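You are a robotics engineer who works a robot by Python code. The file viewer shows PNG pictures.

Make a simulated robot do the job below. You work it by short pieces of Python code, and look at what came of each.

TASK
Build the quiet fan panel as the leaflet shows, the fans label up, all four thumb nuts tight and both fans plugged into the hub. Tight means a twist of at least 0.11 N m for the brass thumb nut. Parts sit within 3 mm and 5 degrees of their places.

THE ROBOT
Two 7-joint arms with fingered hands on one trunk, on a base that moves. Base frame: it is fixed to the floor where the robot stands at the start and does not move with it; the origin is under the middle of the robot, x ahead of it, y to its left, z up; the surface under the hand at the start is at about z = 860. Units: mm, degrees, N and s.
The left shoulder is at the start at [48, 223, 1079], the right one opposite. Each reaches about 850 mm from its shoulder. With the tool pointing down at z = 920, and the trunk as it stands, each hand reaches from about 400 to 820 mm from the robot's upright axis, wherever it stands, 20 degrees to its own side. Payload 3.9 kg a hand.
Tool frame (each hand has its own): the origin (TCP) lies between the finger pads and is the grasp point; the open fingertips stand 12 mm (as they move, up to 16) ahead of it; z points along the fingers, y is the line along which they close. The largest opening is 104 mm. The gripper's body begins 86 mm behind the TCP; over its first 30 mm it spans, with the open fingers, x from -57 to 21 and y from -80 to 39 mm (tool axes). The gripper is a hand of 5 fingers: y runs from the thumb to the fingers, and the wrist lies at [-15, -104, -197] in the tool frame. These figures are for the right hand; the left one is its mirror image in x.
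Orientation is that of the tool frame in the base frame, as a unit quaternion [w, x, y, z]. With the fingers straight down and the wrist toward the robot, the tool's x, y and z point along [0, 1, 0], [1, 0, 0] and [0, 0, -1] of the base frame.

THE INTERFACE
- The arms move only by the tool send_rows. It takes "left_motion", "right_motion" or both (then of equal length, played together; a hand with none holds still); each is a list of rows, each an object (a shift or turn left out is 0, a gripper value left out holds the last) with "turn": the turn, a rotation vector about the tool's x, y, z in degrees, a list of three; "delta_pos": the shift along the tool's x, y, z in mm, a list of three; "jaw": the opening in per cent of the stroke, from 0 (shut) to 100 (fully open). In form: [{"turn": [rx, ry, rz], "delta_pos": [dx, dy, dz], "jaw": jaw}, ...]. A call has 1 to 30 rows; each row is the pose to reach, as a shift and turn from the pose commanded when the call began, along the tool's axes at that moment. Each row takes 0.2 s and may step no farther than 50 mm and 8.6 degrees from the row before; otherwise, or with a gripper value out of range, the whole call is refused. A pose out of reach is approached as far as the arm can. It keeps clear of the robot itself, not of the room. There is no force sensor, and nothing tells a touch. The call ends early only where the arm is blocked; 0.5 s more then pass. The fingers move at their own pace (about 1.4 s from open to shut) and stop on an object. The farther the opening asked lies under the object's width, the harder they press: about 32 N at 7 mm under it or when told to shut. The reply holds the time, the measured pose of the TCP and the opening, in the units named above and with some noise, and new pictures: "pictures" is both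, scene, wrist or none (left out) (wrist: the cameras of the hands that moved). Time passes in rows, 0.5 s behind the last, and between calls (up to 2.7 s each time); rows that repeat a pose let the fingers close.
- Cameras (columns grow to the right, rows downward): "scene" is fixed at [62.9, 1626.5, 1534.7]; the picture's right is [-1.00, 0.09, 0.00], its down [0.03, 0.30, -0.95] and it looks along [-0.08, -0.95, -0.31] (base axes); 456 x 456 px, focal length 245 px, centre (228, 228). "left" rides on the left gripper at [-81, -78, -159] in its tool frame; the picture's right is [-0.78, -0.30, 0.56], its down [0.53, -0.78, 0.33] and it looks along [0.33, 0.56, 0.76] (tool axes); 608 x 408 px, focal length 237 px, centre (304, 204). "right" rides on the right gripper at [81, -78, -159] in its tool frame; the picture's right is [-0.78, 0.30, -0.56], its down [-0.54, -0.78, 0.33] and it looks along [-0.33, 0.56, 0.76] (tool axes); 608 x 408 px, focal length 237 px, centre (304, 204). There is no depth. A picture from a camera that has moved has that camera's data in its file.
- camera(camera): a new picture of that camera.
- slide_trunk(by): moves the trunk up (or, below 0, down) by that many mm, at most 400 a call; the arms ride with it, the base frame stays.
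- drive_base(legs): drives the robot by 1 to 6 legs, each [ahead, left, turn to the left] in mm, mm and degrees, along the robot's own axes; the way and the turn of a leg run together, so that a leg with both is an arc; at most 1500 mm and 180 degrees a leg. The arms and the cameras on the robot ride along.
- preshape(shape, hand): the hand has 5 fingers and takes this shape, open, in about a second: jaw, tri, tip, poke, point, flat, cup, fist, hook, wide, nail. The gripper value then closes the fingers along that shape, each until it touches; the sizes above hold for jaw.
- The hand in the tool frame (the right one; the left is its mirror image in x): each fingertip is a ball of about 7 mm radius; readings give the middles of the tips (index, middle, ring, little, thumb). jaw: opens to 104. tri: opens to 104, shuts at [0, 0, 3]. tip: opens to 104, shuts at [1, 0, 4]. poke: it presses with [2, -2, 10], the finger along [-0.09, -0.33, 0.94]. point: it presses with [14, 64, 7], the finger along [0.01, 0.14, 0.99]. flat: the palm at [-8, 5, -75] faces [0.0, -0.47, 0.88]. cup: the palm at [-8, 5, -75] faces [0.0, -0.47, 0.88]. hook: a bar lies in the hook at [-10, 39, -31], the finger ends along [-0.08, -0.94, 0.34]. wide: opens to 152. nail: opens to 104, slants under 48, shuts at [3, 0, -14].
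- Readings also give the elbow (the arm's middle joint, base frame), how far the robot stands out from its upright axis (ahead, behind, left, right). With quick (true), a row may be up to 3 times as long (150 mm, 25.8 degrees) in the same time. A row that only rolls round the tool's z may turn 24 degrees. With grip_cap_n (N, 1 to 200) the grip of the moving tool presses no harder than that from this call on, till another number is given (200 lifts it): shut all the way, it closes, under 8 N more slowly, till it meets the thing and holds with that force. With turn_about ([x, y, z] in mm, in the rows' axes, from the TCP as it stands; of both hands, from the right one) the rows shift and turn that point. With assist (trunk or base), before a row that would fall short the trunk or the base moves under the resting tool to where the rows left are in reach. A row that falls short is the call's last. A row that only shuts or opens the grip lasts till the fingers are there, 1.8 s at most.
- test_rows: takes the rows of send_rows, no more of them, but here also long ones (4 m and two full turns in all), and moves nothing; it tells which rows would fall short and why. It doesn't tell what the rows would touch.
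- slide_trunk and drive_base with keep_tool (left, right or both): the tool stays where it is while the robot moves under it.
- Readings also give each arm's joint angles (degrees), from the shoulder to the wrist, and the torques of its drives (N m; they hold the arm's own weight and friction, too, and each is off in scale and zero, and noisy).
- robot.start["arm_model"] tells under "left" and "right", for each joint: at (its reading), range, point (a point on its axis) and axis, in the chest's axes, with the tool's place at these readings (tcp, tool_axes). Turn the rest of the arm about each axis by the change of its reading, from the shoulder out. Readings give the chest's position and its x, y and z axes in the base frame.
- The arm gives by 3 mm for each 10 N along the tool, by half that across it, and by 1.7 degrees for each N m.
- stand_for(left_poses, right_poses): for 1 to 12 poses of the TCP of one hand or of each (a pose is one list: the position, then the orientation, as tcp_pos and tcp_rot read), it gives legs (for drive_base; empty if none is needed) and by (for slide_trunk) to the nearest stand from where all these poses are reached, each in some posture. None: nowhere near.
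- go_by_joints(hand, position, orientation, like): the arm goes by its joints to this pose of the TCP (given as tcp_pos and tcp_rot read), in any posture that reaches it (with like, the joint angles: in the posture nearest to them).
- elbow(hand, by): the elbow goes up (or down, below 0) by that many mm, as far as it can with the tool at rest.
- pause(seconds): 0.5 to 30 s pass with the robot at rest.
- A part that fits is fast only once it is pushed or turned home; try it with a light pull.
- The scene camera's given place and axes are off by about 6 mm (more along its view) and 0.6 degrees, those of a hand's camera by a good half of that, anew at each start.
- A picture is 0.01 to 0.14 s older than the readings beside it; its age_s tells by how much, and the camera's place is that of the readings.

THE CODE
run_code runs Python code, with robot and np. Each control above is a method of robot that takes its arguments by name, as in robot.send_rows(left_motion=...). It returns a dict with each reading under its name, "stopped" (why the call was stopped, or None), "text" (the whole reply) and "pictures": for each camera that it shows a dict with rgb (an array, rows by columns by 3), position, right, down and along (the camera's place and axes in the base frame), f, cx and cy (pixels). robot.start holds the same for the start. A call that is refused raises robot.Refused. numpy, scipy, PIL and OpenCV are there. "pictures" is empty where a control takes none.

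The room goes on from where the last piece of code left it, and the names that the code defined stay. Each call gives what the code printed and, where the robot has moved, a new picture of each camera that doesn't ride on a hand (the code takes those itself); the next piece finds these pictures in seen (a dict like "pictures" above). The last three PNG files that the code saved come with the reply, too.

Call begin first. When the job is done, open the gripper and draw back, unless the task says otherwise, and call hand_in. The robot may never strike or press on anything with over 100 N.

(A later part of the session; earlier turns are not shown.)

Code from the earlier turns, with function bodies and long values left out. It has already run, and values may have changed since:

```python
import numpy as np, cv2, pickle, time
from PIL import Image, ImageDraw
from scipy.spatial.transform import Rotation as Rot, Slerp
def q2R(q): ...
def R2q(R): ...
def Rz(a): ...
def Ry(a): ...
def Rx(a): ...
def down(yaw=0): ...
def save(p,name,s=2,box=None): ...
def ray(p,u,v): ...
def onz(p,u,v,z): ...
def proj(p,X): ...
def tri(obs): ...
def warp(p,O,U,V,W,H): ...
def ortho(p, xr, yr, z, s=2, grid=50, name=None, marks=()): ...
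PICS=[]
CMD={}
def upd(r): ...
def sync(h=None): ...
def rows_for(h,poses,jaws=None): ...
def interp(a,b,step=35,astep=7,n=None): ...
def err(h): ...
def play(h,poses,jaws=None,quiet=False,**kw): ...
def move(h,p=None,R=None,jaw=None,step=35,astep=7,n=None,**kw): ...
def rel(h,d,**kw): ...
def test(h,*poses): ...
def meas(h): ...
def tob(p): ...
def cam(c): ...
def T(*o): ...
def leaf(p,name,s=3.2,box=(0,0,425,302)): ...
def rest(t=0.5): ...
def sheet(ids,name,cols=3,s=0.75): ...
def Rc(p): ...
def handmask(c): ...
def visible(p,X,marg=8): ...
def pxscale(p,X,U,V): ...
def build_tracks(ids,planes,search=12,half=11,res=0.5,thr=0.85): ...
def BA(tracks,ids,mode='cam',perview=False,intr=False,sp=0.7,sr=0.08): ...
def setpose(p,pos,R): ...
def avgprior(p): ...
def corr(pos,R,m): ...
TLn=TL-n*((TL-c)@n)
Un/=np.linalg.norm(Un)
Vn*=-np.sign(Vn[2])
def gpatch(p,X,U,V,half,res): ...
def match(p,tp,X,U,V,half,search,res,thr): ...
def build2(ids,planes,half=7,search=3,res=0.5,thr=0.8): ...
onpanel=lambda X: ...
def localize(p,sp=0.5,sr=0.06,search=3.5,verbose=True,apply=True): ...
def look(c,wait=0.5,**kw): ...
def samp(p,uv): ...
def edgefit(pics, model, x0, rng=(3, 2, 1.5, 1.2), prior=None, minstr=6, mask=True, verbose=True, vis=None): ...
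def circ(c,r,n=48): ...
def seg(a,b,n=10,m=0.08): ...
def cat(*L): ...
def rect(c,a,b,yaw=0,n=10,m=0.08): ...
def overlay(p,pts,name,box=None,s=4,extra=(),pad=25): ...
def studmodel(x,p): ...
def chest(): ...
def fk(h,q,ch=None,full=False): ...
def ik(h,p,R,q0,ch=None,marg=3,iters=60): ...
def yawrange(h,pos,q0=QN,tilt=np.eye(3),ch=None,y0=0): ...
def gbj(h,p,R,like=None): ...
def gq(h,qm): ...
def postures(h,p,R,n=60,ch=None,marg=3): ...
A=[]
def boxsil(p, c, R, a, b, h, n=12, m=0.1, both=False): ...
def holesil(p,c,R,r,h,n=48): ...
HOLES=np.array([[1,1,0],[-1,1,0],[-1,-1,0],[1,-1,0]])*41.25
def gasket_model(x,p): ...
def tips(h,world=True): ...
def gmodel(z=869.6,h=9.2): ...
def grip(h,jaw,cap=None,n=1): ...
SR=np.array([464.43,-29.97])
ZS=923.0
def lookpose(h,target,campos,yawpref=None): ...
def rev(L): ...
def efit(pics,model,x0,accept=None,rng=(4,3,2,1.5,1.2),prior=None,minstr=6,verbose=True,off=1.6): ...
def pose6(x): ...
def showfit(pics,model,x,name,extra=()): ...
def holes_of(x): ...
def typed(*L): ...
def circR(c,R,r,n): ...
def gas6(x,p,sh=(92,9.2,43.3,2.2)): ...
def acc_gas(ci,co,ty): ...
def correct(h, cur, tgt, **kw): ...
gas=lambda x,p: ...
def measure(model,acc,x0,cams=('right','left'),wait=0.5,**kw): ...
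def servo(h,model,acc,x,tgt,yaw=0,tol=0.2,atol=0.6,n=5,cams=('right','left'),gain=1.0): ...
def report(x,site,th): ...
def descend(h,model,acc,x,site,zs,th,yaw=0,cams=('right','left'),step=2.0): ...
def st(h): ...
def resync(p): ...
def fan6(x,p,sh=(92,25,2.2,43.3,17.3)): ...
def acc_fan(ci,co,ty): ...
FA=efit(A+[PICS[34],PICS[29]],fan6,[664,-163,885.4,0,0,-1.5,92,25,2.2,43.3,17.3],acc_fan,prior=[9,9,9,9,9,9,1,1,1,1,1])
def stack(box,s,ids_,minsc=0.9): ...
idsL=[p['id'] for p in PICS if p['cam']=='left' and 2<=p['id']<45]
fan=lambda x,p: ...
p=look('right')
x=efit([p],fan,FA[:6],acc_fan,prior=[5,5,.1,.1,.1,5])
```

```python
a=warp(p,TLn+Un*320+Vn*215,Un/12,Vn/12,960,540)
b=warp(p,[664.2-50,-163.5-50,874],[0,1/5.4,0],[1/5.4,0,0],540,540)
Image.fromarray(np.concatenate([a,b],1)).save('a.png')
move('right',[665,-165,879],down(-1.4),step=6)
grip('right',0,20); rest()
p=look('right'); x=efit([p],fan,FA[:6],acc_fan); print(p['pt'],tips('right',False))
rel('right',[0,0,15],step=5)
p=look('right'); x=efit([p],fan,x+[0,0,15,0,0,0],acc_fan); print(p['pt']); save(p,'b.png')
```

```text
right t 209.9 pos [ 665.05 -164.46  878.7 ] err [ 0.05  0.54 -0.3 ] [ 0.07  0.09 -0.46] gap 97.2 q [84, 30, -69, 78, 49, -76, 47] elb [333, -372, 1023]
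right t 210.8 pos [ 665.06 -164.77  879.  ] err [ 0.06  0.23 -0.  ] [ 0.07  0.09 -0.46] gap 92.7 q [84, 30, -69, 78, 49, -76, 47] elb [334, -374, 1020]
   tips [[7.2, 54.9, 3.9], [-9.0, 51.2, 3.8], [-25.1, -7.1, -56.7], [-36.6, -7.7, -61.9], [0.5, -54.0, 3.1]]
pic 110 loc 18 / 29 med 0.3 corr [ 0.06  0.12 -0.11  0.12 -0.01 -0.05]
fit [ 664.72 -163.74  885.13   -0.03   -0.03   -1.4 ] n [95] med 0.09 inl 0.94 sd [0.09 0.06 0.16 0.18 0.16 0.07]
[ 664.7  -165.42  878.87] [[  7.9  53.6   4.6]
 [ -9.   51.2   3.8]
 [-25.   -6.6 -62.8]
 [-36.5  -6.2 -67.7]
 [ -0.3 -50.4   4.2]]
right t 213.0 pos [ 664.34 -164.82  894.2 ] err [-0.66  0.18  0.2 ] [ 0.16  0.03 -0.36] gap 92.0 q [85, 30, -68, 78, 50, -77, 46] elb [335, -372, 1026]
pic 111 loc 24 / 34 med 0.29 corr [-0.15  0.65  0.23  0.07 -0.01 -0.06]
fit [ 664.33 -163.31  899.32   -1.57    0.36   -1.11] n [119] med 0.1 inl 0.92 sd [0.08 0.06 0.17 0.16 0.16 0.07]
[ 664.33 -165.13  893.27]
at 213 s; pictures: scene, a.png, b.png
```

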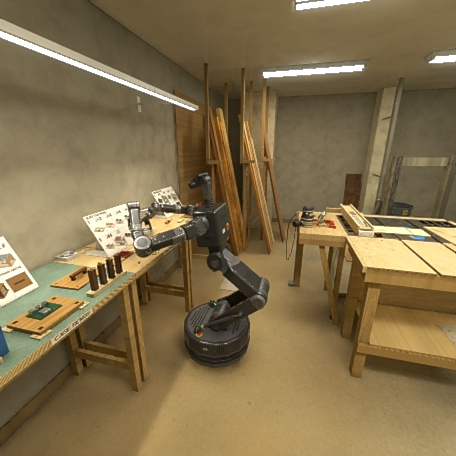

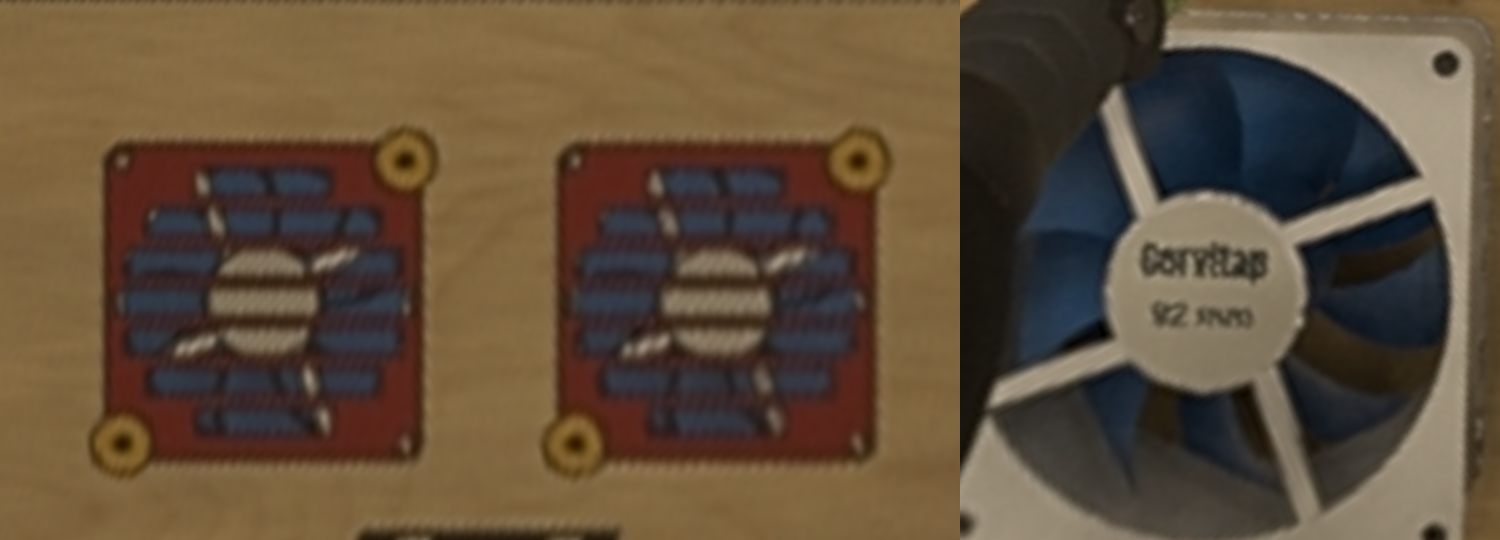

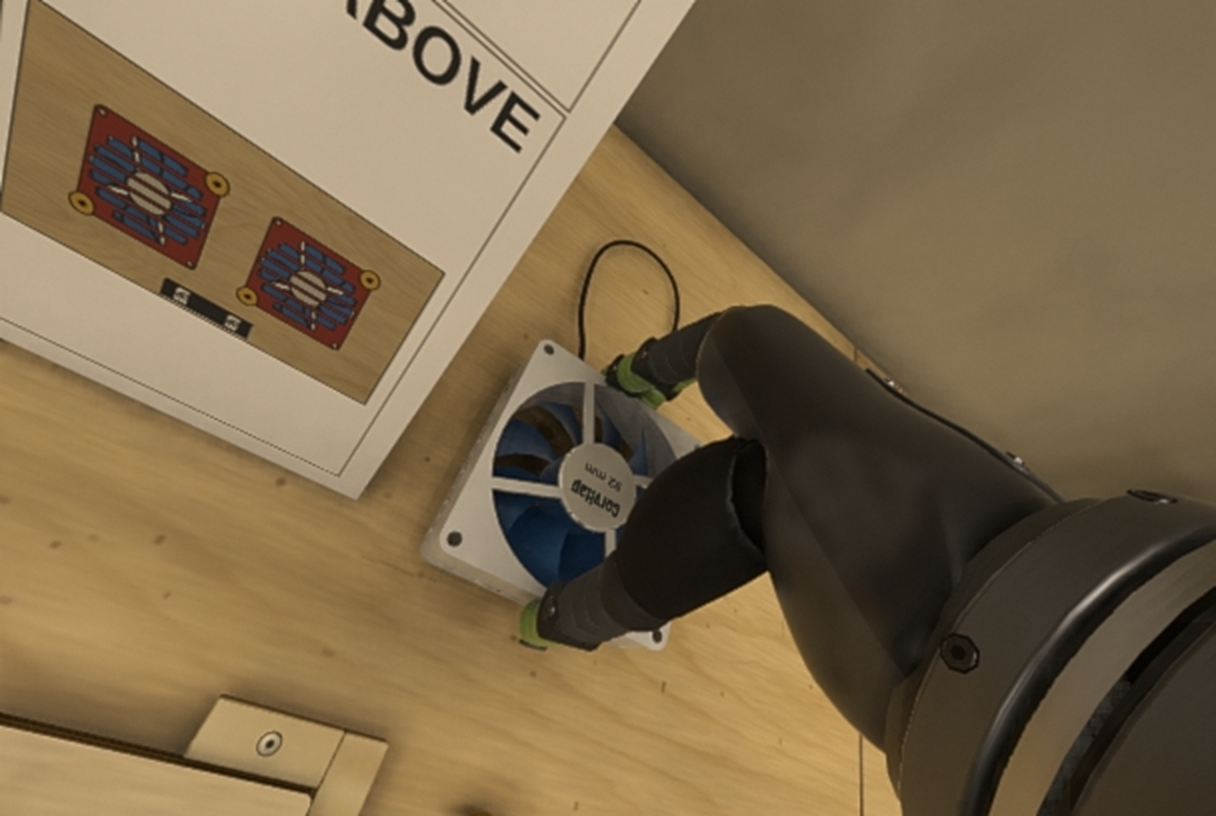

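```python
move('left',[480,300,1050],down(-30))
ps=interp(CMD['right'],(np.array([640,-230,905.]),down(-20)),12,5); ps+=interp(ps[-1],(np.array([595,-255,900.]),down(-80)),12,5)
print(test('right',*ps[:30]))
play('right',ps)
p=look('right'); save(p,'a.png')
```

```text
left t 215.4 pos [ 480.04  301.46 1046.8 ] err [ 0.04  1.46 -3.2 ] [ 0.09  0.07 -0.01] gap 0.0 q [80, 61, -35, 106, 86, -94, 9] elb [214, 504, 1049]
every row is in reach
right fingertips at the last pose, as now bent (base frame): [[471.0, -495.0, 895.0], [453.0, -490.0, 896.0], [448.0, -432.0, 966.0], [436.0, -429.0, 970.0], [480.0, -391.0, 897.0]]
right t 219.7 pos [ 593.22 -253.92  899.5 ] err [-1.78  1.08 -0.5 ] [-0.25  0.05 -0.55] gap 91.6 q [96, 29, -84, 77, 56, -116, 120] elb [341, -364, 1077]
pic 112 not located 0
at 220 s; pictures: scene, a.png
```

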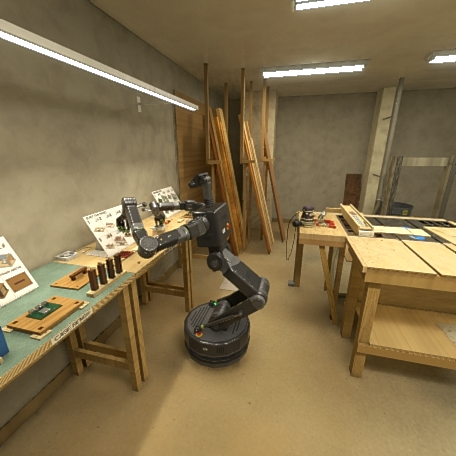

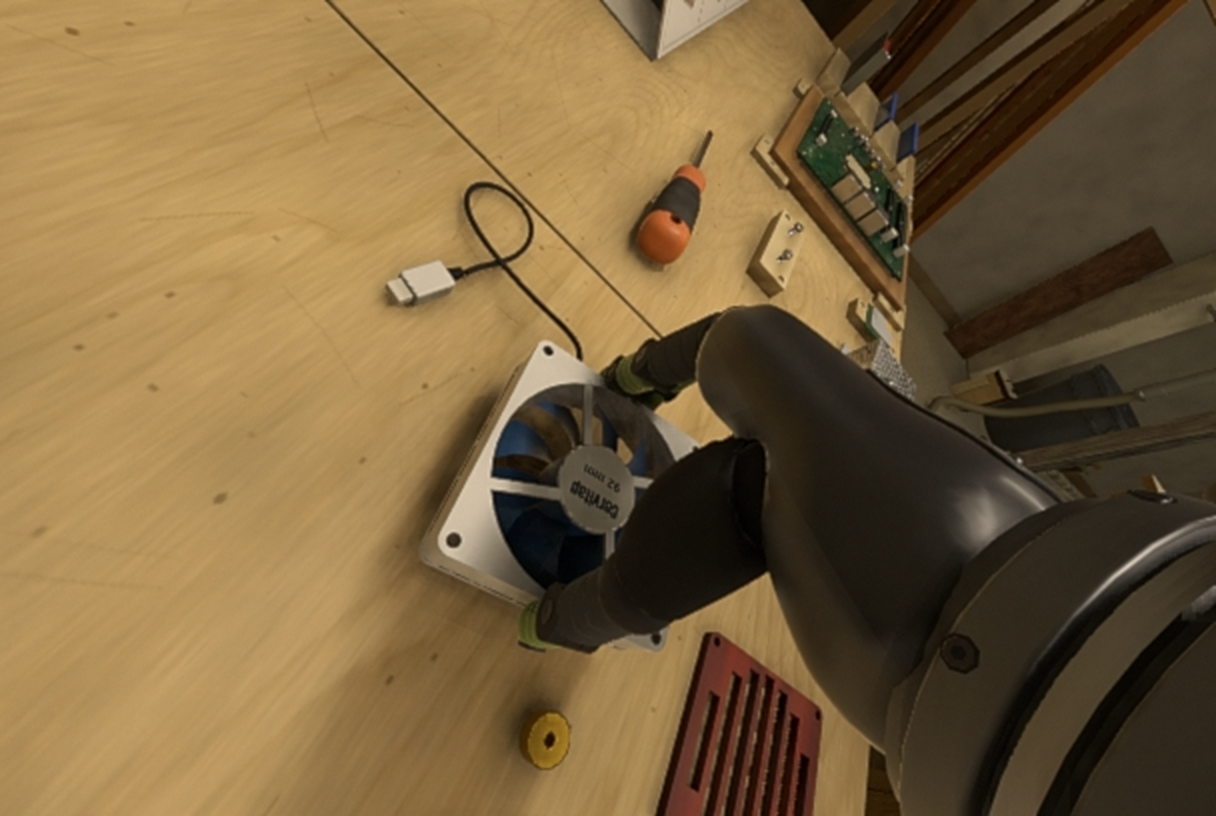

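```python
resync(p)
x=efit([p],fan,[*p['pt'][:2],p['pt'][2]+6,0,0,-80],acc_fan)
correct('right',pose6(x),(np.array([x[0],x[1],885.0]),Rz(x[5])),step=4)
grip('right',100)
rel('right',[0,0,60],step=10)
p=look('right'); xa=efit([p],fan,[x[0],x[1],885.2,0,0,x[5]],acc_fan); resync(p)
c=[xa[0],xa[1],950]
ps=interp(CMD['right'],(np.array(c),down(10)));ps+=interp(ps[-1],(np.array(c),down(xa[5]+180)))
print(len(ps),test('right',*ps))
```

```text
fit [ 594.38 -252.18  905.96    0.41    1.3   -80.05] n [96] med 0.06 inl 0.98 sd [0.04 0.1  0.17 0.13 0.13 0.07]
right t 223.2 pos [ 593.68 -252.26  879.6 ] err [1.   1.02 0.67] [0.13 0.06 0.24] gap 90.3 q [101, 29, -96, 78, 63, -108, 126] elb [343, -365, 1099]
right t 224.8 pos [ 593.55 -252.2   879.6 ] err [0.87 1.08 0.67] [ 0.16 -0.05  0.12] gap 99.7 q [101, 29, -96, 78, 63, -108, 126] elb [343, -365, 1099]
   tips [[9.4, 59.0, 3.7], [-9.0, 59.3, 4.4], [-25.0, -6.1, -57.2], [-36.9, -7.1, -63.9], [-0.6, -59.7, 1.5]]
right t 226.4 pos [ 593.61 -253.24  938.9 ] err [ 0.93  0.04 -0.03] [ 0.05 -0.08  0.12] gap 97.4 q [112, 28, -106, 77, 74, -106, 125] elb [335, -361, 1157]
pic 113 not located 1
fit [ 594.38 -252.64  885.65    0.04   -0.06  -79.8 ] n [152] med 0.1 inl 0.97 sd [0.06 0.13 0.38 0.29 0.19 0.08]
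26 right hand would fall short: row 26 (row 26: joint 3, 6 at its end (1 is at the shoulder); short by 3.0 mm and 118.0 degrees; another posture of the arm reaches the last pose; with assist the robot looks for a place from which the rows are in reach)
right fingertips at the last pose, as now bent (base frame): [[474.0, -382.0, 948.0], [492.0, -384.0, 947.0], [496.0, -452.0, 1006.0], [507.0, -455.0, 1013.0], [463.0, -499.0, 950.0]]
at 227 s; pictures: scene
```

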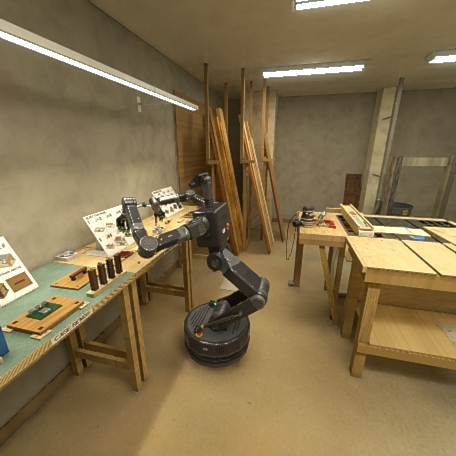

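```python
def play(h,poses,jaws=None,quiet=False,**kw):
    r=None;i=0
    while i<len(poses):
        j=i+1
        while j<len(poses) and j-i<30 and np.degrees(Rot.from_matrix(CMD[h][1].T@poses[j][1]).magnitude())<165: j+=1
        ps=poses[i:j]; js=None if jaws is None else jaws[i:j]; i=j
        r=upd(robot.send_rows(**{h+'_motion':rows_for(h,ps,js)},**kw))
        CMD[h]=(np.asarray(ps[-1][0],float),ps[-1][1])
        e,a=err(h)
        if r['stopped'] or np.linalg.norm(e)>12 or np.linalg.norm(a)>6:
            print('!!',h,r['stopped'],'err',e,a); print(r['text'][:300]); sync(h); raise RuntimeError('move fell short')
    if not quiet: st(h)
    return r
move('right',c,down(10))
print(test('right',(c,down(55)),(c,down(xa[5]+180)),([xa[0],xa[1],879],down(xa[5]+180))))
```

```text
right t 232.3 pos [ 594.77 -252.61  950.7 ] err [0.39 0.03 0.7 ] [-0.27 -0.24  0.34] gap 97.4 q [116, 52, -104, 95, 80, -59, 37] elb [252, -471, 1145]
every row is in reach
right fingertips at the last pose, as now bent (base frame): [[474.0, -382.0, 877.0], [492.0, -384.0, 876.0], [496.0, -452.0, 935.0], [507.0, -455.0, 942.0], [463.0, -499.0, 879.0]]
at 232 s; pictures: scene
```

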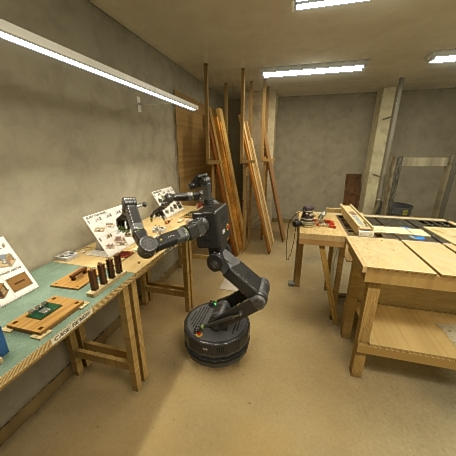

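```python
p=look('right'); save(p,'b.png')
move('right',c,down(xa[5]+180))
p=look('right'); resync(p)
move('right',[xa[0],xa[1],910],down(xa[5]+180),step=12)
p=look('right'); resync(p); print(p['pt'])
x=efit([p],fan,xa,acc_fan,prior=[5,5,.3,.1,.1,5]); save(p,'a.png')
```

```text
pic 114 loc 25 / 35 med 0.2 corr [ 0.35  0.51 -0.13  0.02  0.04 -0.05]
right t 238.6 pos [ 594.89 -252.36  950.4 ] err [0.51 0.29 0.4 ] [-0.3  -0.2   0.16] gap 97.4 q [103, 34, -85, 45, 124, -97, -84] elb [328, -387, 1105]
pic 115 loc 28 / 41 med 0.25 corr [-0.77 -0.    0.21 -0.01 -0.02 -0.03]
right t 240.5 pos [ 596.16 -254.98  910.2 ] err [ 1.78 -2.34  0.2 ] [0.33 0.09 0.16] gap 97.4 q [98, 35, -85, 46, 124, -93, -87] elb [325, -396, 1087]
pic 116 loc 21 / 35 med 0.3 corr [-0.72 -1.05 -0.21 -0.03 -0.03  0.  ]
[ 594.61 -254.23  910.56]
fit [ 594.1  -252.69  885.35   -0.02   -0.04  -79.79] n [129] med 0.05 inl 0.95 sd [0.04 0.08 0.18 0.12 0.1  0.06]
at 241 s; pictures: scene, b.png, a.png
```

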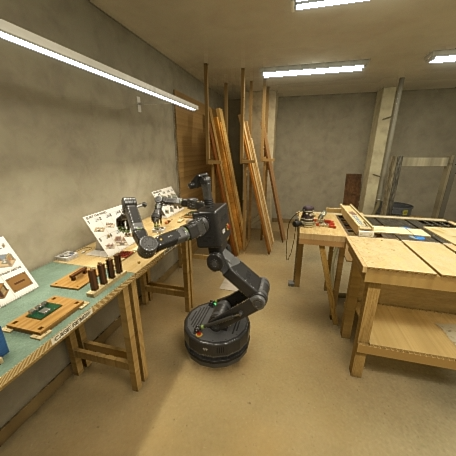

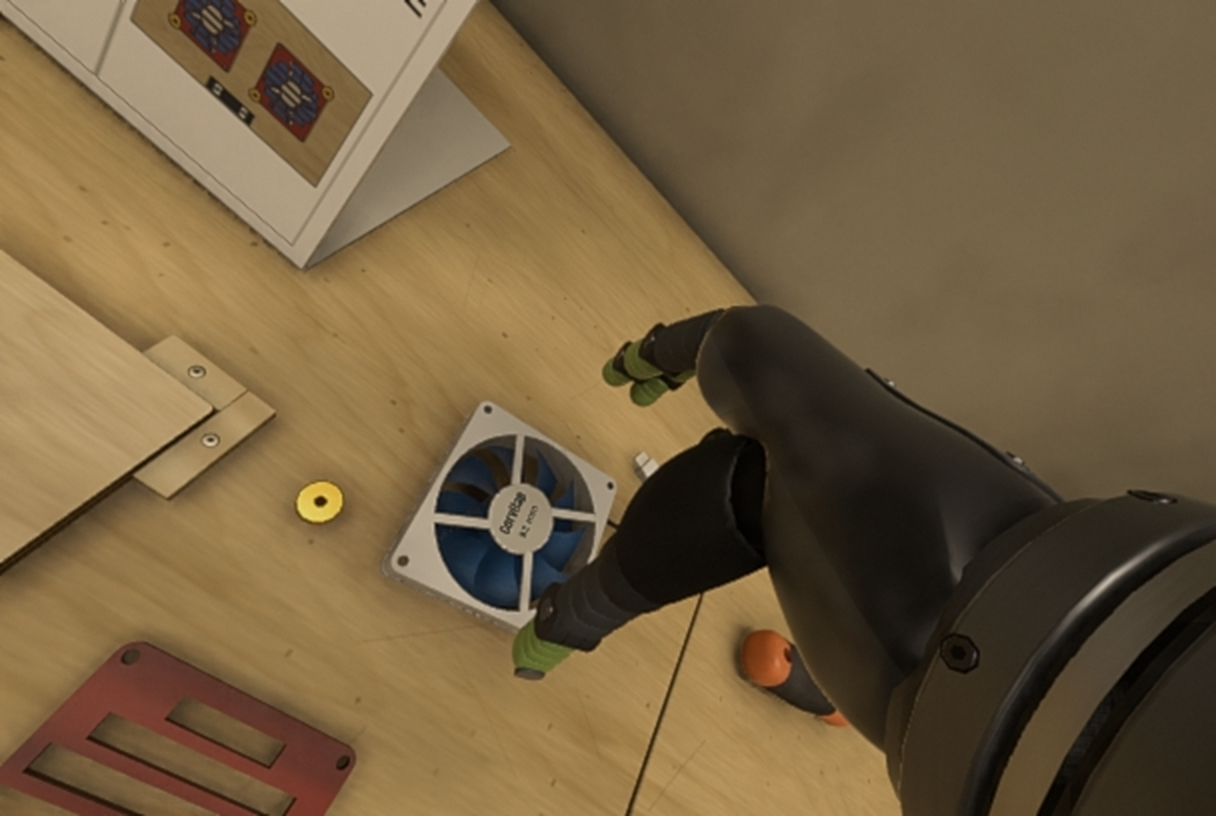

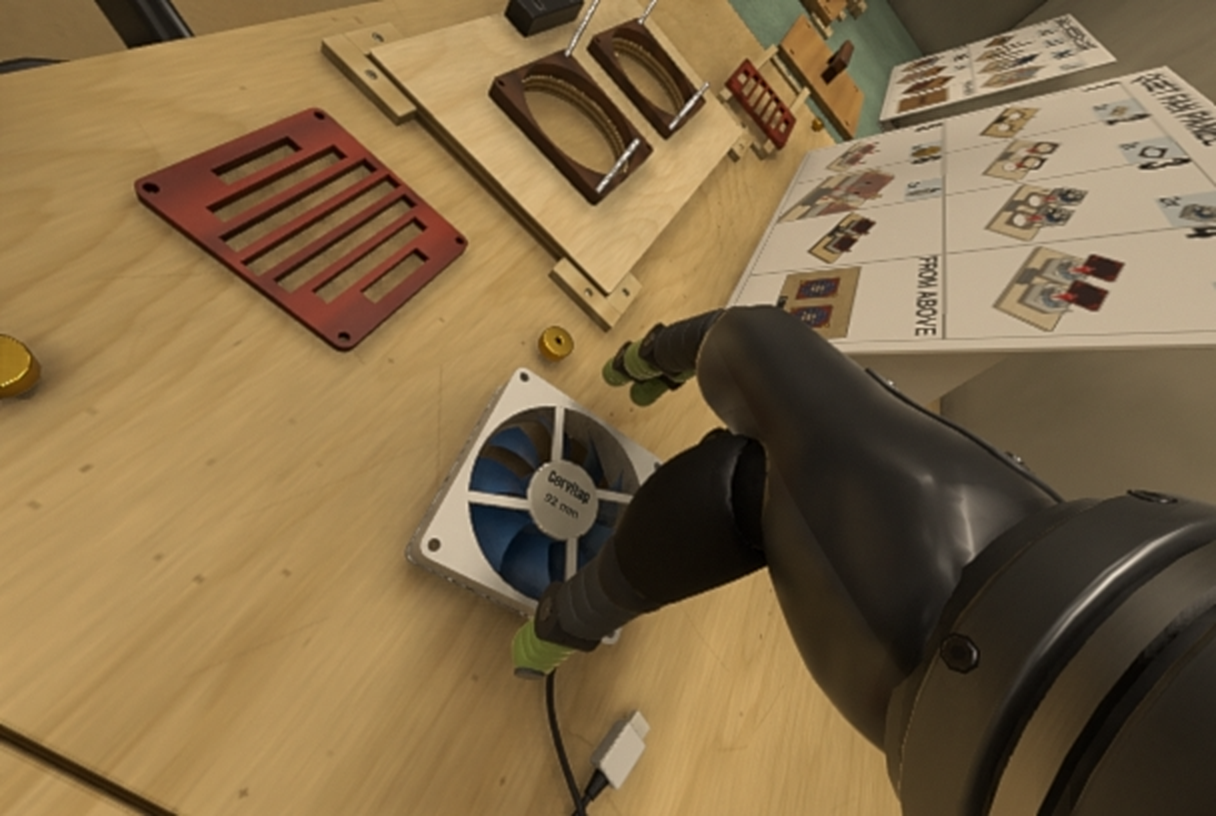

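```python
move('right',[x[0],x[1]+0.7,879],down(x[5]+180),step=6)
grip('right',0,22); rest()
rel('right',[0,0,15],step=5)
p=look('right'); x=efit([p],fan,x+[0,0,15,0,0,0],acc_fan); print(p['pt'])
move('right',[585,-265,1000],down(70),step=12,astep=4)
move('right',[545,-260,1150],down(20),step=12,astep=4)
move('left',[480,120,1000],down(-60))
pl=look('left');pr=look('right',0); save(pl,'a.png');save(pr,'b.png')
```

```text
right t 244.6 pos [ 593.75 -251.28  879.3 ] err [-0.35  0.71  0.3 ] [-0.39  0.13 -0.19] gap 97.4 q [95, 35, -85, 48, 123, -90, -87] elb [327, -397, 1070]
right t 245.6 pos [ 593.66 -251.31  879.5 ] err [-0.44  0.68  0.5 ] [-0.5   0.1  -0.31] gap 92.3 q [95, 35, -85, 48, 123, -90, -87] elb [327, -396, 1070]
   tips [[9.5, 49.9, 4.0], [-9.7, 51.7, 4.4], [-25.1, -6.6, -56.3], [-36.5, -8.2, -62.5], [-0.1, -55.2, 1.1]]
right t 247.1 pos [ 594.46 -250.6   894.3 ] err [0.36 1.4  0.3 ] [-0.28  0.16 -0.42] gap 90.3 q [96, 35, -84, 48, 123, -91, -86] elb [327, -396, 1075]
pic 117 loc 22 / 39 med 0.34 corr [-1.1  -0.36 -0.06 -0.04  0.01 -0.05]
fit [ 594.26 -249.25  899.7    -0.28    1.18  -78.79] n [93] med 0.08 inl 0.95 sd [0.08 0.25 0.53 0.39 0.43 0.12]
[ 594.6  -249.62  893.74]
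right t 249.9 pos [ 585.1  -263.47  999.4 ] err [ 0.1   1.53 -0.6 ] [0.11 0.11 0.01] gap 90.3 q [111, 47, -89, 68, 122, -79, -49] elb [280, -449, 1126]
right t 253.1 pos [ 544.47 -260.91 1150.2 ] err [-0.53 -0.91  0.2 ] [-0.15 -0.06  0.  ] gap 91.1 q [134, 50, -94, 85, 101, -80, 17] elb [228, -466, 1213]
left t 255.5 pos [ 479.2   121.63 1000.3 ] err [-0.8   1.63  0.3 ] [ 0.26  0.25 -0.02] gap 0.0 q [80, 39, -43, 107, 85, -91, 0] elb [304, 417, 1013]
pic 118 loc 92 / 98 med 0.11 corr [-0.39  0.22  0.91  0.02 -0.06 -0.02]
pic 119 loc 158 / 173 med 0.11 corr [-0.23  0.29  0.76 -0.03 -0.05 -0.05]
at 256 s; pictures: scene, a.png, b.png
```

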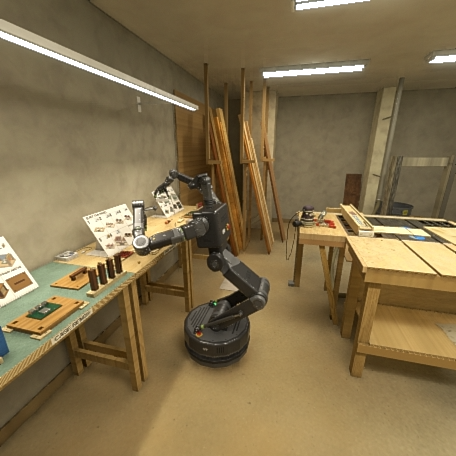

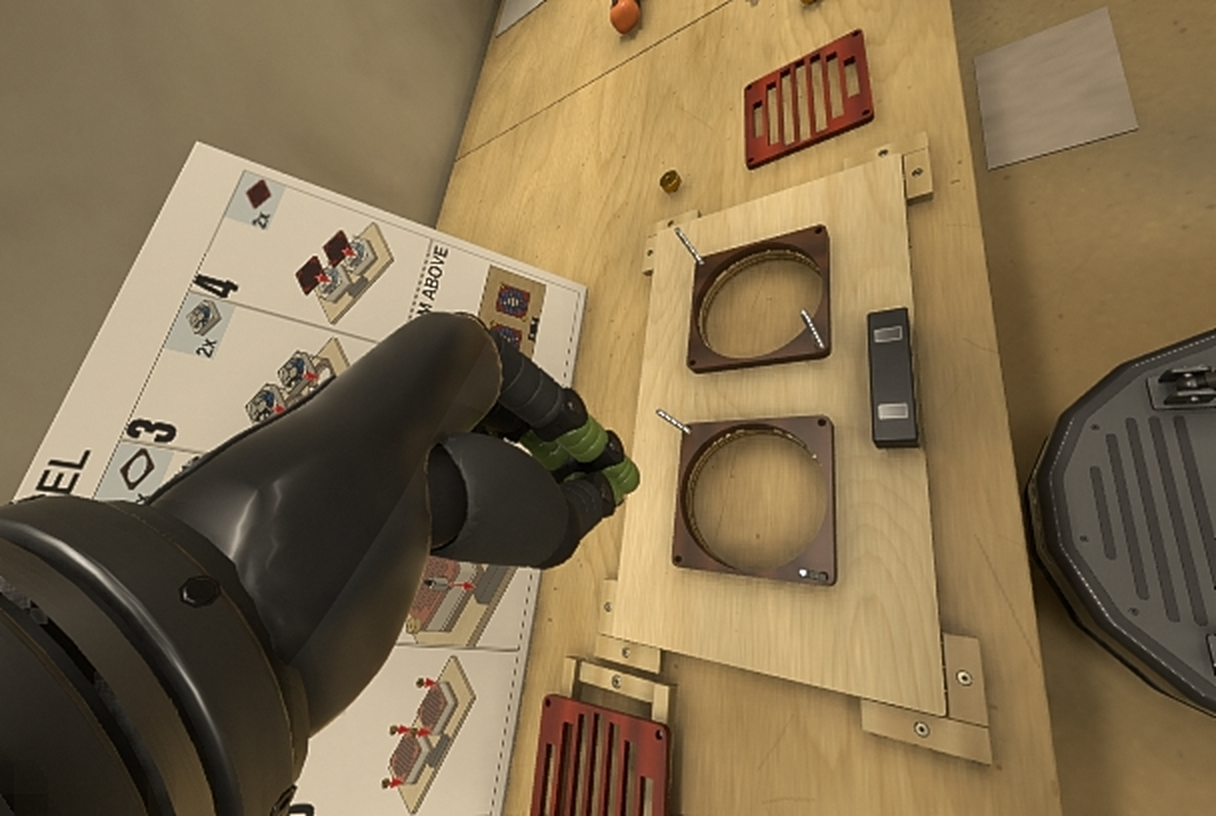

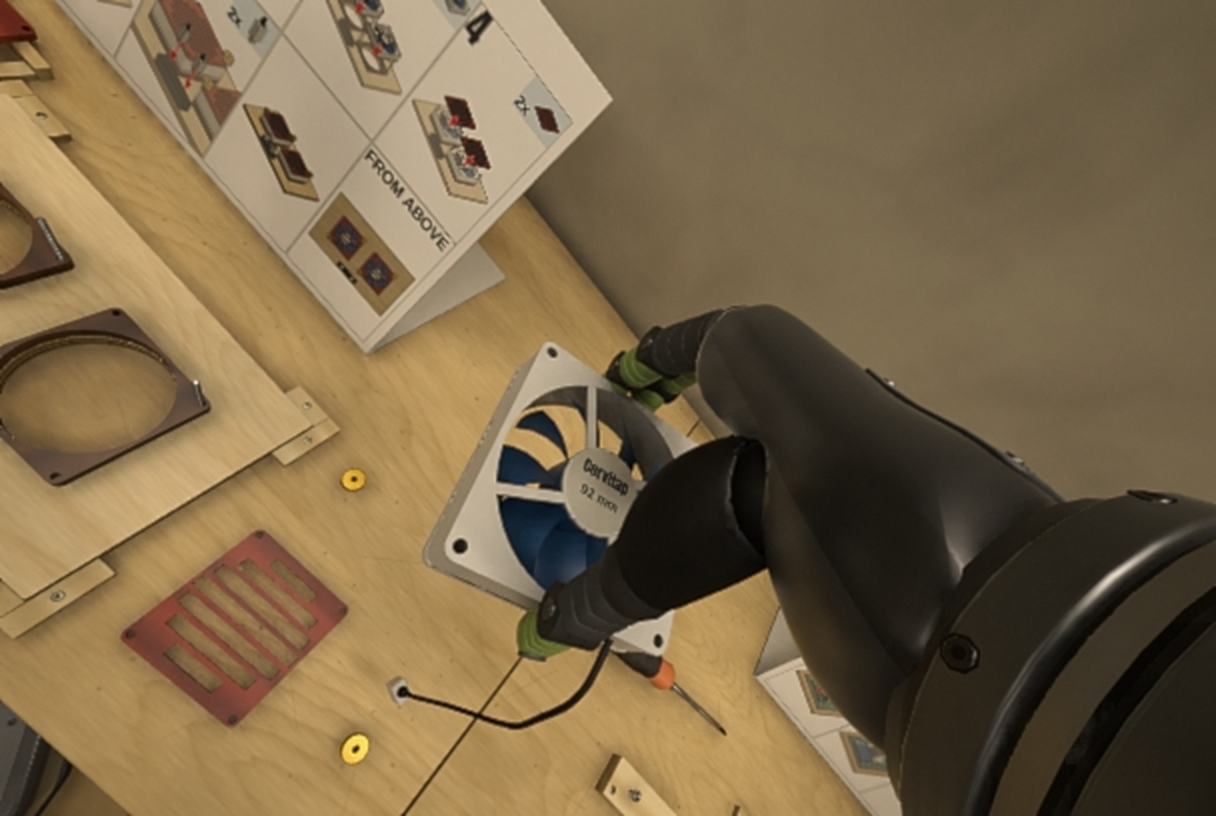

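```python
R=Rx(-30)@down(-60); print(test('left',([500,40,1010],R)))
move('left',[500,40,1010],R)
pl=look('left');pr=look('right',0); save(pl,'a.png');save(pr,'b.png',4,(150,280,350,400))
```

```text
every row is in reach
left fingertips at the last pose, as now bent (base frame): [[478.0, -137.0, 1009.0], [494.0, -134.0, 1005.0], [512.0, -132.0, 1004.0], [530.0, -127.0, 1012.0], [486.0, -132.0, 1009.0]]
left t 257.5 pos [ 501.05   43.17 1008.8 ] err [ 1.05  3.17 -1.2 ] [ 0.29 -0.17  0.02] gap 0.0 q [66, 35, -35, 105, 89, -67, -1] elb [293, 400, 949]
pic 120 loc 53 / 57 med 0.09 corr [ 0.23 -0.42  0.29  0.02  0.05 -0.05]
pic 121 loc 157 / 167 med 0.11 corr [-0.25  0.32  0.79 -0.03 -0.06 -0.04]
at 258 s; pictures: scene, a.png, b.png
```

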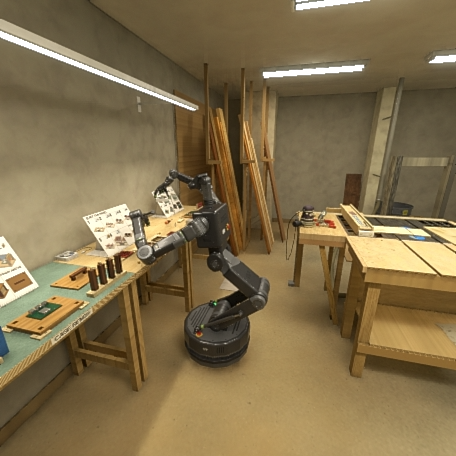

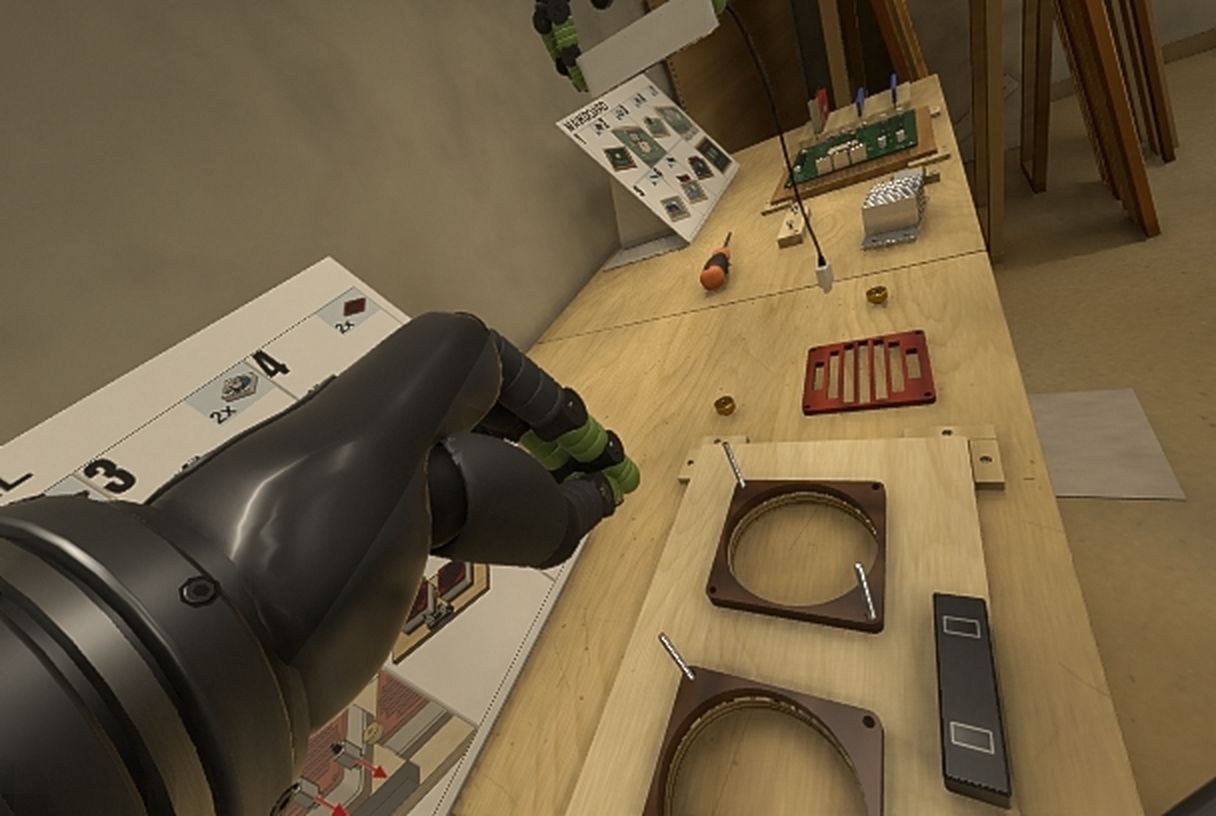

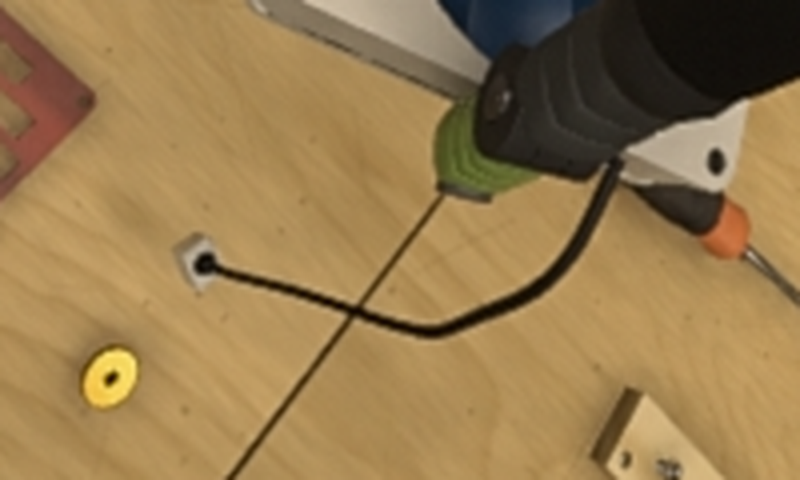

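```python
X,res=tri([(pl,411.5,131.5),(pr,150+205/4,280+263/4)]); print('plug top',X,res, 'tcp',pr['pt'])
print(tri([(pl,413.5,145),(pr,150+190/4,280+260/4)]))
r=upd(robot.elbow(hand='left',by=100)); st('left')
print(onz(pl,437/1,147,866),onz(pl,362,202,866))
```

```text
plug top [ 468.83 -315.75  920.52] [[-0.2, 0.1], [-0.2, 0.3]] tcp [ 544.62 -261.04 1149.26]
(array([ 469.51, -318.4 ,  890.37]), [[0.5, -0.1], [0.5, -0.7]])
left t 259.4 pos [ 500.72   43.8  1009.7 ] err [ 0.72  3.8  -0.3 ] [ 0.19 -0.19  0.14] gap 0.0 q [88, 48, -68, 105, 107, -44, -5] elb [276, 456, 1048]
[ 433.14 -336.98  866.  ] [ 551.61 -183.19  866.  ]
at 259 s; pictures: scene
```

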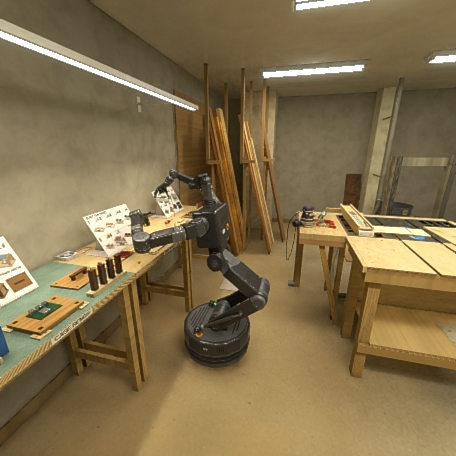

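```python
move('left',[500,185,1010],down(-50))
p=look('right');resync(p)
move('right',[540,-262,1135],down(0),step=6,astep=3)
rest(1.5)
way=[[540,-255,1120],[535,-225,1100],[520,-180,1070],[500,-130,1035],[480,-80,1000],[464.4,-30,965]]
ps=[];cur=CMD['right']
for w in way:
    ps+=interp(cur,(np.array(w,float),down(0)),10); cur=ps[-1]
play('right',ps)
pr=look('right');pl=look('left',0); save(pl,'a.png');save(pr,'b.png')
```

```text
left t 261.5 pos [ 502.6   186.87 1009.4 ] err [ 2.6   1.87 -0.6 ] [ 0.53 -0.22  0.15] gap 0.0 q [102, 56, -73, 104, 98, -73, 0] elb [246, 485, 1103]
pic 122 loc 158 / 176 med 0.12 corr [-0.29  0.23  0.81 -0.04 -0.05 -0.06]
right t 263.9 pos [ 539.57 -260.89 1135.2 ] err [-0.43  1.11  0.2 ] [-0.35  0.1  -0.04] gap 91.0 q [138, 50, -100, 92, 92, -82, 42] elb [221, -460, 1222]
right t 273.0 pos [465.45 -28.31 963.6 ] err [ 1.05  1.69 -1.4 ] [0.07 0.09 0.05] gap 90.6 q [126, 24, -104, 116, 75, -77, 94] elb [320, -338, 1221]
pic 123 loc 124 / 141 med 0.12 corr [ 0.9   0.67 -0.51  0.03  0.04  0.05]
pic 124 loc 148 / 154 med 0.1 corr [-1.07 -0.64 -0.16  0.09  0.02 -0.01]
at 274 s; pictures: scene, a.png, b.png
```

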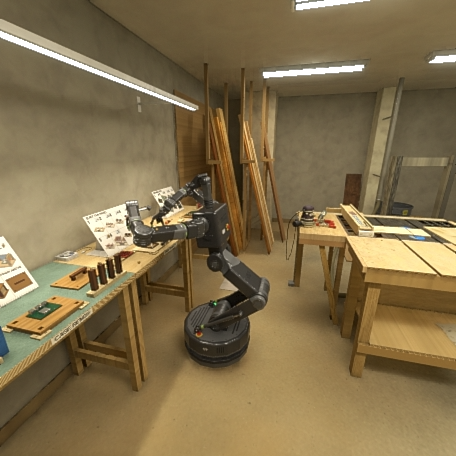

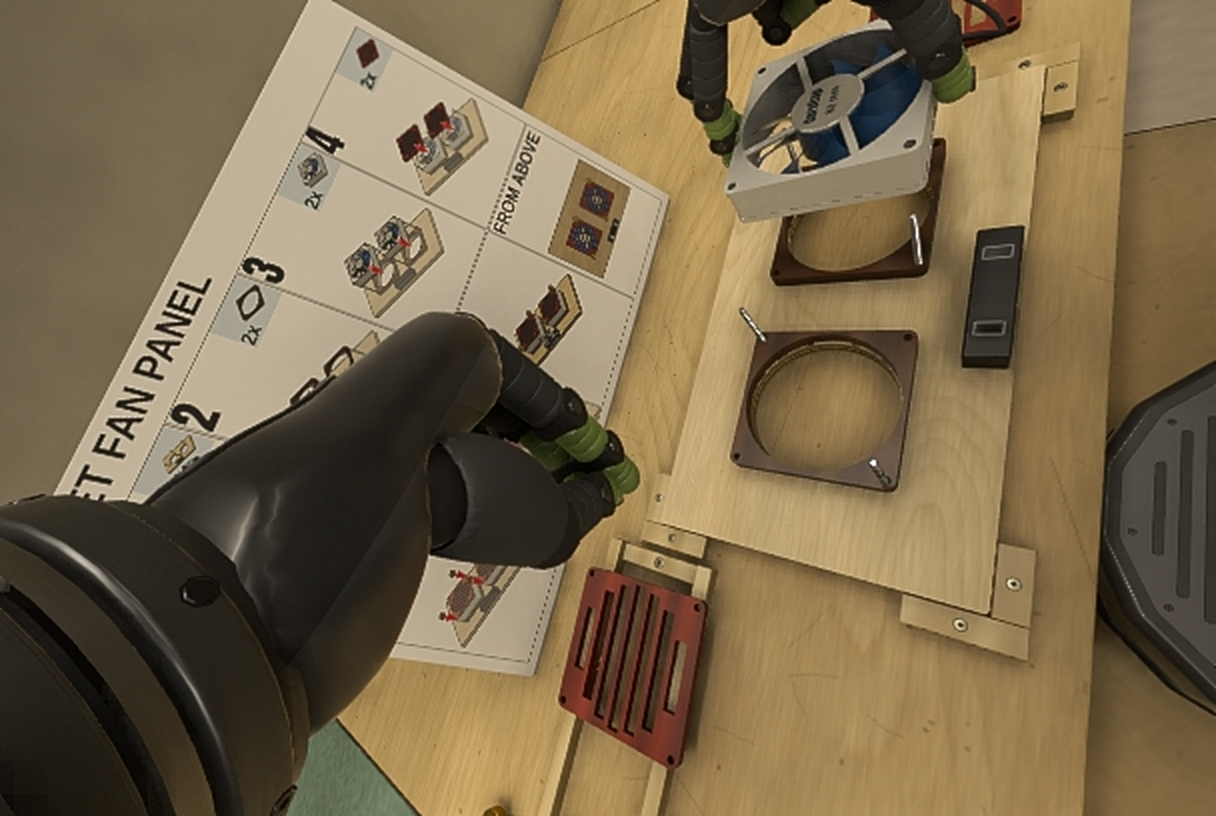

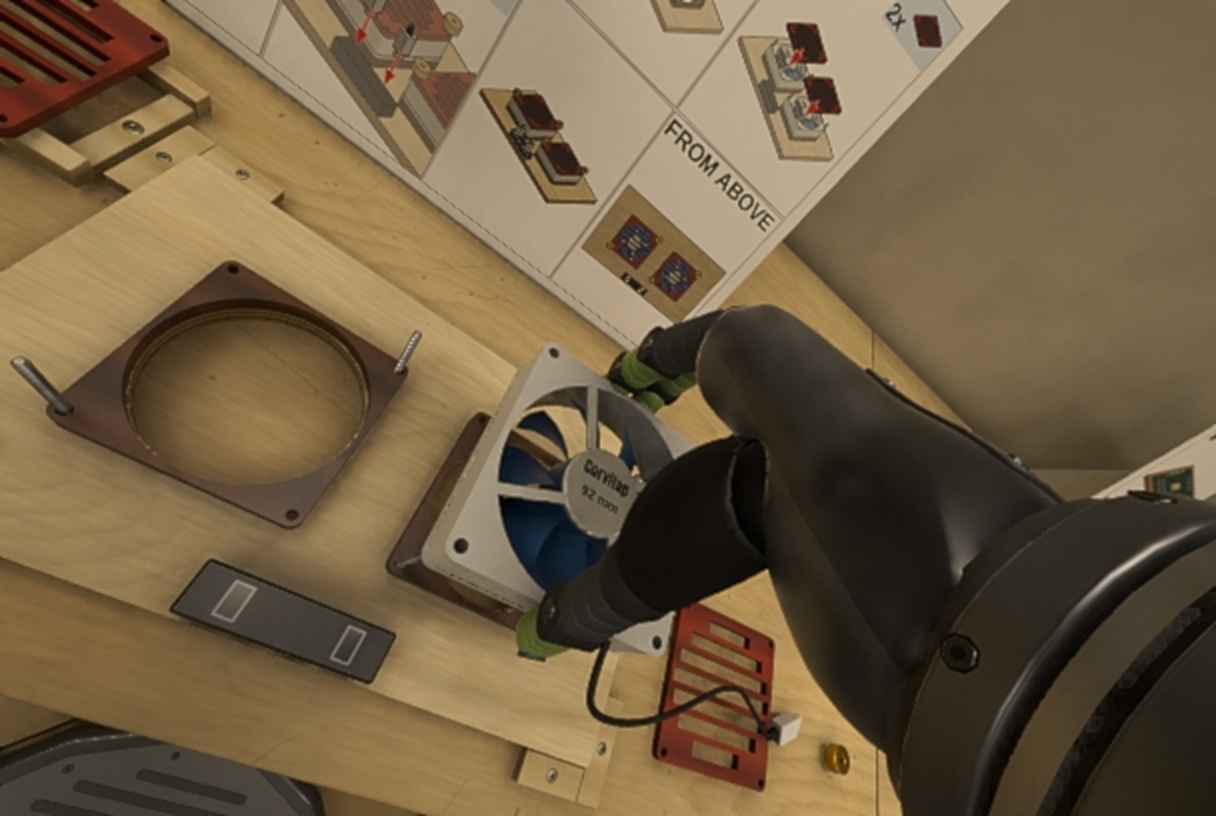

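```python
x=efit([pr,pl],fan,[*pr['pt'][:2],pr['pt'][2]+6,0,0,0],acc_fan,rng=(5,3,2,1.5,1.2,1))
x=servo('right',fan,acc_fan,x,[*SR,ZS+2+24.8],tol=0.4,n=3)
report(x,SR,24.8); showfit(measure.ps,fan,x,'a.png')
```

```text
fit [462.91 -29.   971.21   2.05   1.11   0.76] n [114, 135] med 0.12 inl 0.92 sd [0.04 0.05 0.07 0.06 0.08 0.05]
fit [464.77 -28.66 950.81  -0.02  -0.29  -0.27] n [117, 161] med 0.13 inl 0.93 sd [0.05 0.05 0.08 0.07 0.08 0.06]
fit [464.72 -30.7  949.07  -0.14   0.01   0.39] n [114, 145] med 0.1 inl 0.94 sd [0.04 0.05 0.08 0.06 0.08 0.05]
fit [463.94 -30.08 950.83  -0.14   0.02   0.37] n [113, 147] med 0.11 inl 0.92 sd [0.05 0.05 0.08 0.06 0.08 0.06]
   holes vs studs [ -0.77  -0.45 925.94] [ -0.23   0.1  926.12]
at 277 s; pictures: scene, a.png
```

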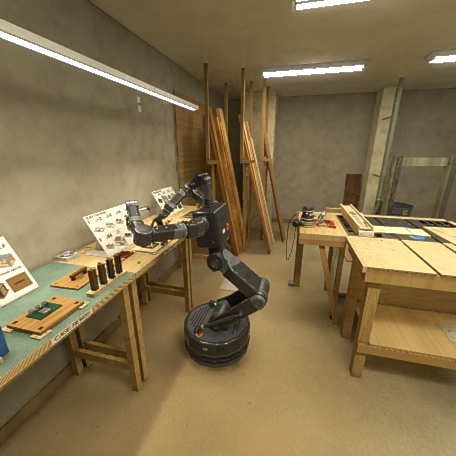

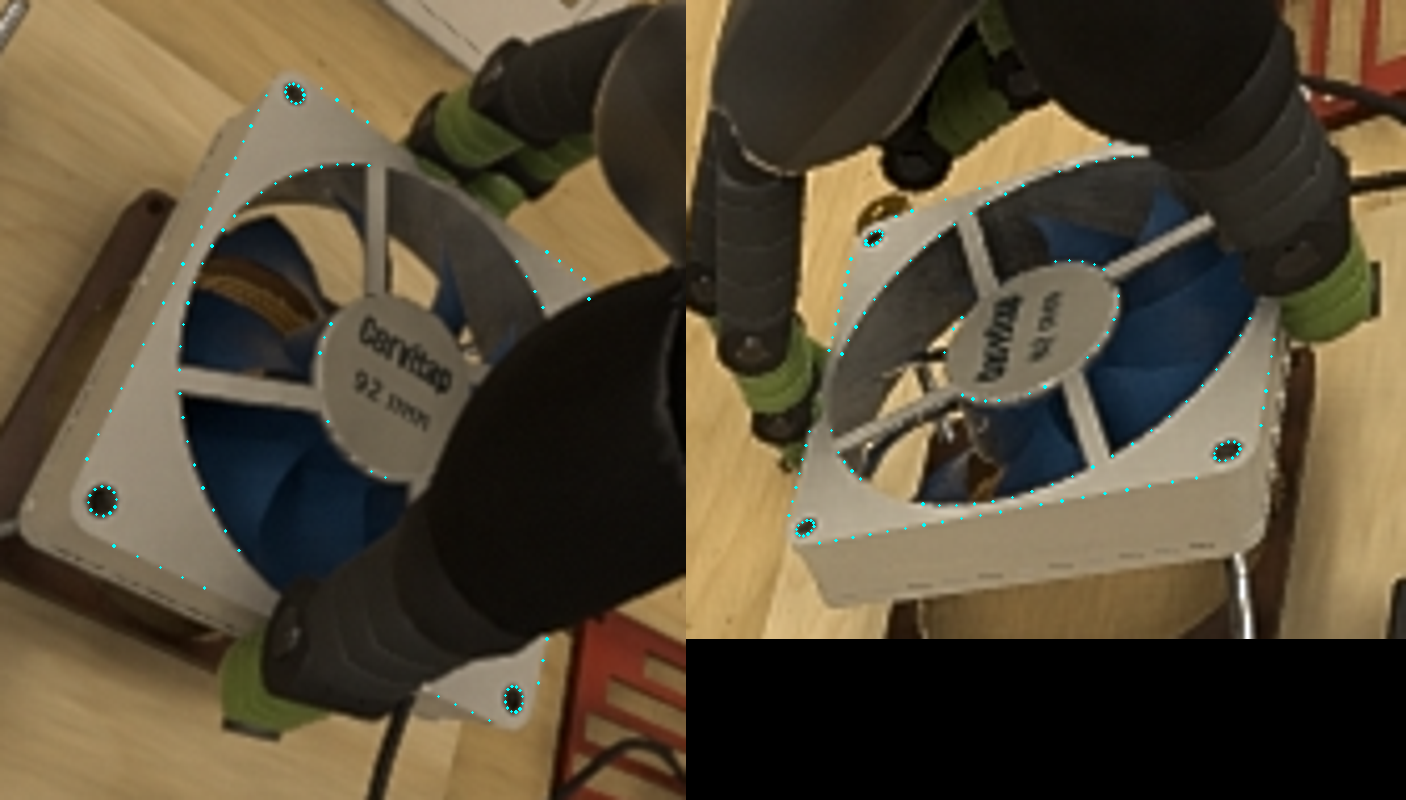

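```python
def descend(h,model,acc,x,site,zs,th,yaw=0,cams=('right','left'),step=1.5,g=0.6,ztol=1.8):
    for z in zs:
        t=np.array([*site,z,0,0,yaw],float); xt=x+g*(t-x); xt[2]=z
        correct(h,pose6(x),pose6(xt),step=step,quiet=True)
        x=measure(model,acc,t,cams); report(x,site,th)
        if abs(x[2]-z)>ztol or np.abs(x[3:5]).max()>2: print('stop'); break
    return x
x=descend('right',fan,acc_fan,x,SR,[948.5,945.5,942,936,926,916,910,907.3],24.8)
showfit(measure.ps,fan,x,'a.png'); st('right'); save(measure.ps[0],'b.png')
```

```text
fit [464.27 -29.11 947.73  -0.19   0.07  -0.12] n [121, 147] med 0.12 inl 0.94 sd [0.05 0.05 0.08 0.07 0.08 0.06]
   holes vs studs [ -0.1    0.86 922.84] [ -0.27   0.69 923.01]
fit [464.28 -29.25 946.47  -0.11   0.29  -0.28] n [107, 144] med 0.12 inl 0.92 sd [0.05 0.05 0.08 0.07 0.09 0.06]
   holes vs studs [ -0.08   0.87 921.8 ] [ -0.48   0.47 921.54]
fit [464.49 -29.72 941.48  -0.08  -0.17  -0.2 ] n [116, 141] med 0.12 inl 0.95 sd [0.05 0.05 0.08 0.07 0.08 0.06]
   holes vs studs [  0.28   0.36 916.5 ] [ -0.     0.08 916.85]
fit [464.25 -29.89 935.59  -0.06  -0.18   0.35] n [119, 145] med 0.1 inl 0.92 sd [0.04 0.05 0.08 0.07 0.08 0.05]
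   holes vs studs [ -0.35  -0.2  910.62] [  0.15   0.31 910.97]
fit [464.39 -30.31 925.79  -0.03  -0.05  -0.36] n [121, 150] med 0.12 inl 0.92 sd [0.05 0.05 0.09 0.08 0.09 0.06]
   holes vs studs [  0.24  -0.1  900.93] [ -0.28  -0.62 901.04]
fit [464.69 -30.32 916.5    0.42   0.02   0.7 ] n [91, 131] med 0.11 inl 0.92 sd [0.06 0.06 0.11 0.09 0.11 0.07]
   holes vs studs [ -0.25  -0.67 892.02] [  0.75   0.34 891.39]
fit [464.03 -29.5  909.78   0.11   0.11  -0.23] n [92, 143] med 0.11 inl 0.92 sd [0.05 0.06 0.11 0.1  0.11 0.08]
   holes vs studs [ -0.28   0.68 885.13] [ -0.61   0.35 884.82]
fit [464.44 -29.77 907.37  -0.03   0.05  -0.41] n [95, 134] med 0.13 inl 0.92 sd [0.06 0.07 0.12 0.1  0.12 0.08]
   holes vs studs [  0.29   0.48 882.58] [ -0.3   -0.11 882.55]
right t 290.2 pos [465.31 -29.96 901.2 ] err [-0.71  2.75  0.69] [ 0.1   0.15 -0.41] gap 91.0 q [119, 21, -110, 117, 65, -77, 102] elb [339, -327, 1194]
at 290 s; pictures: scene, a.png, b.png
```

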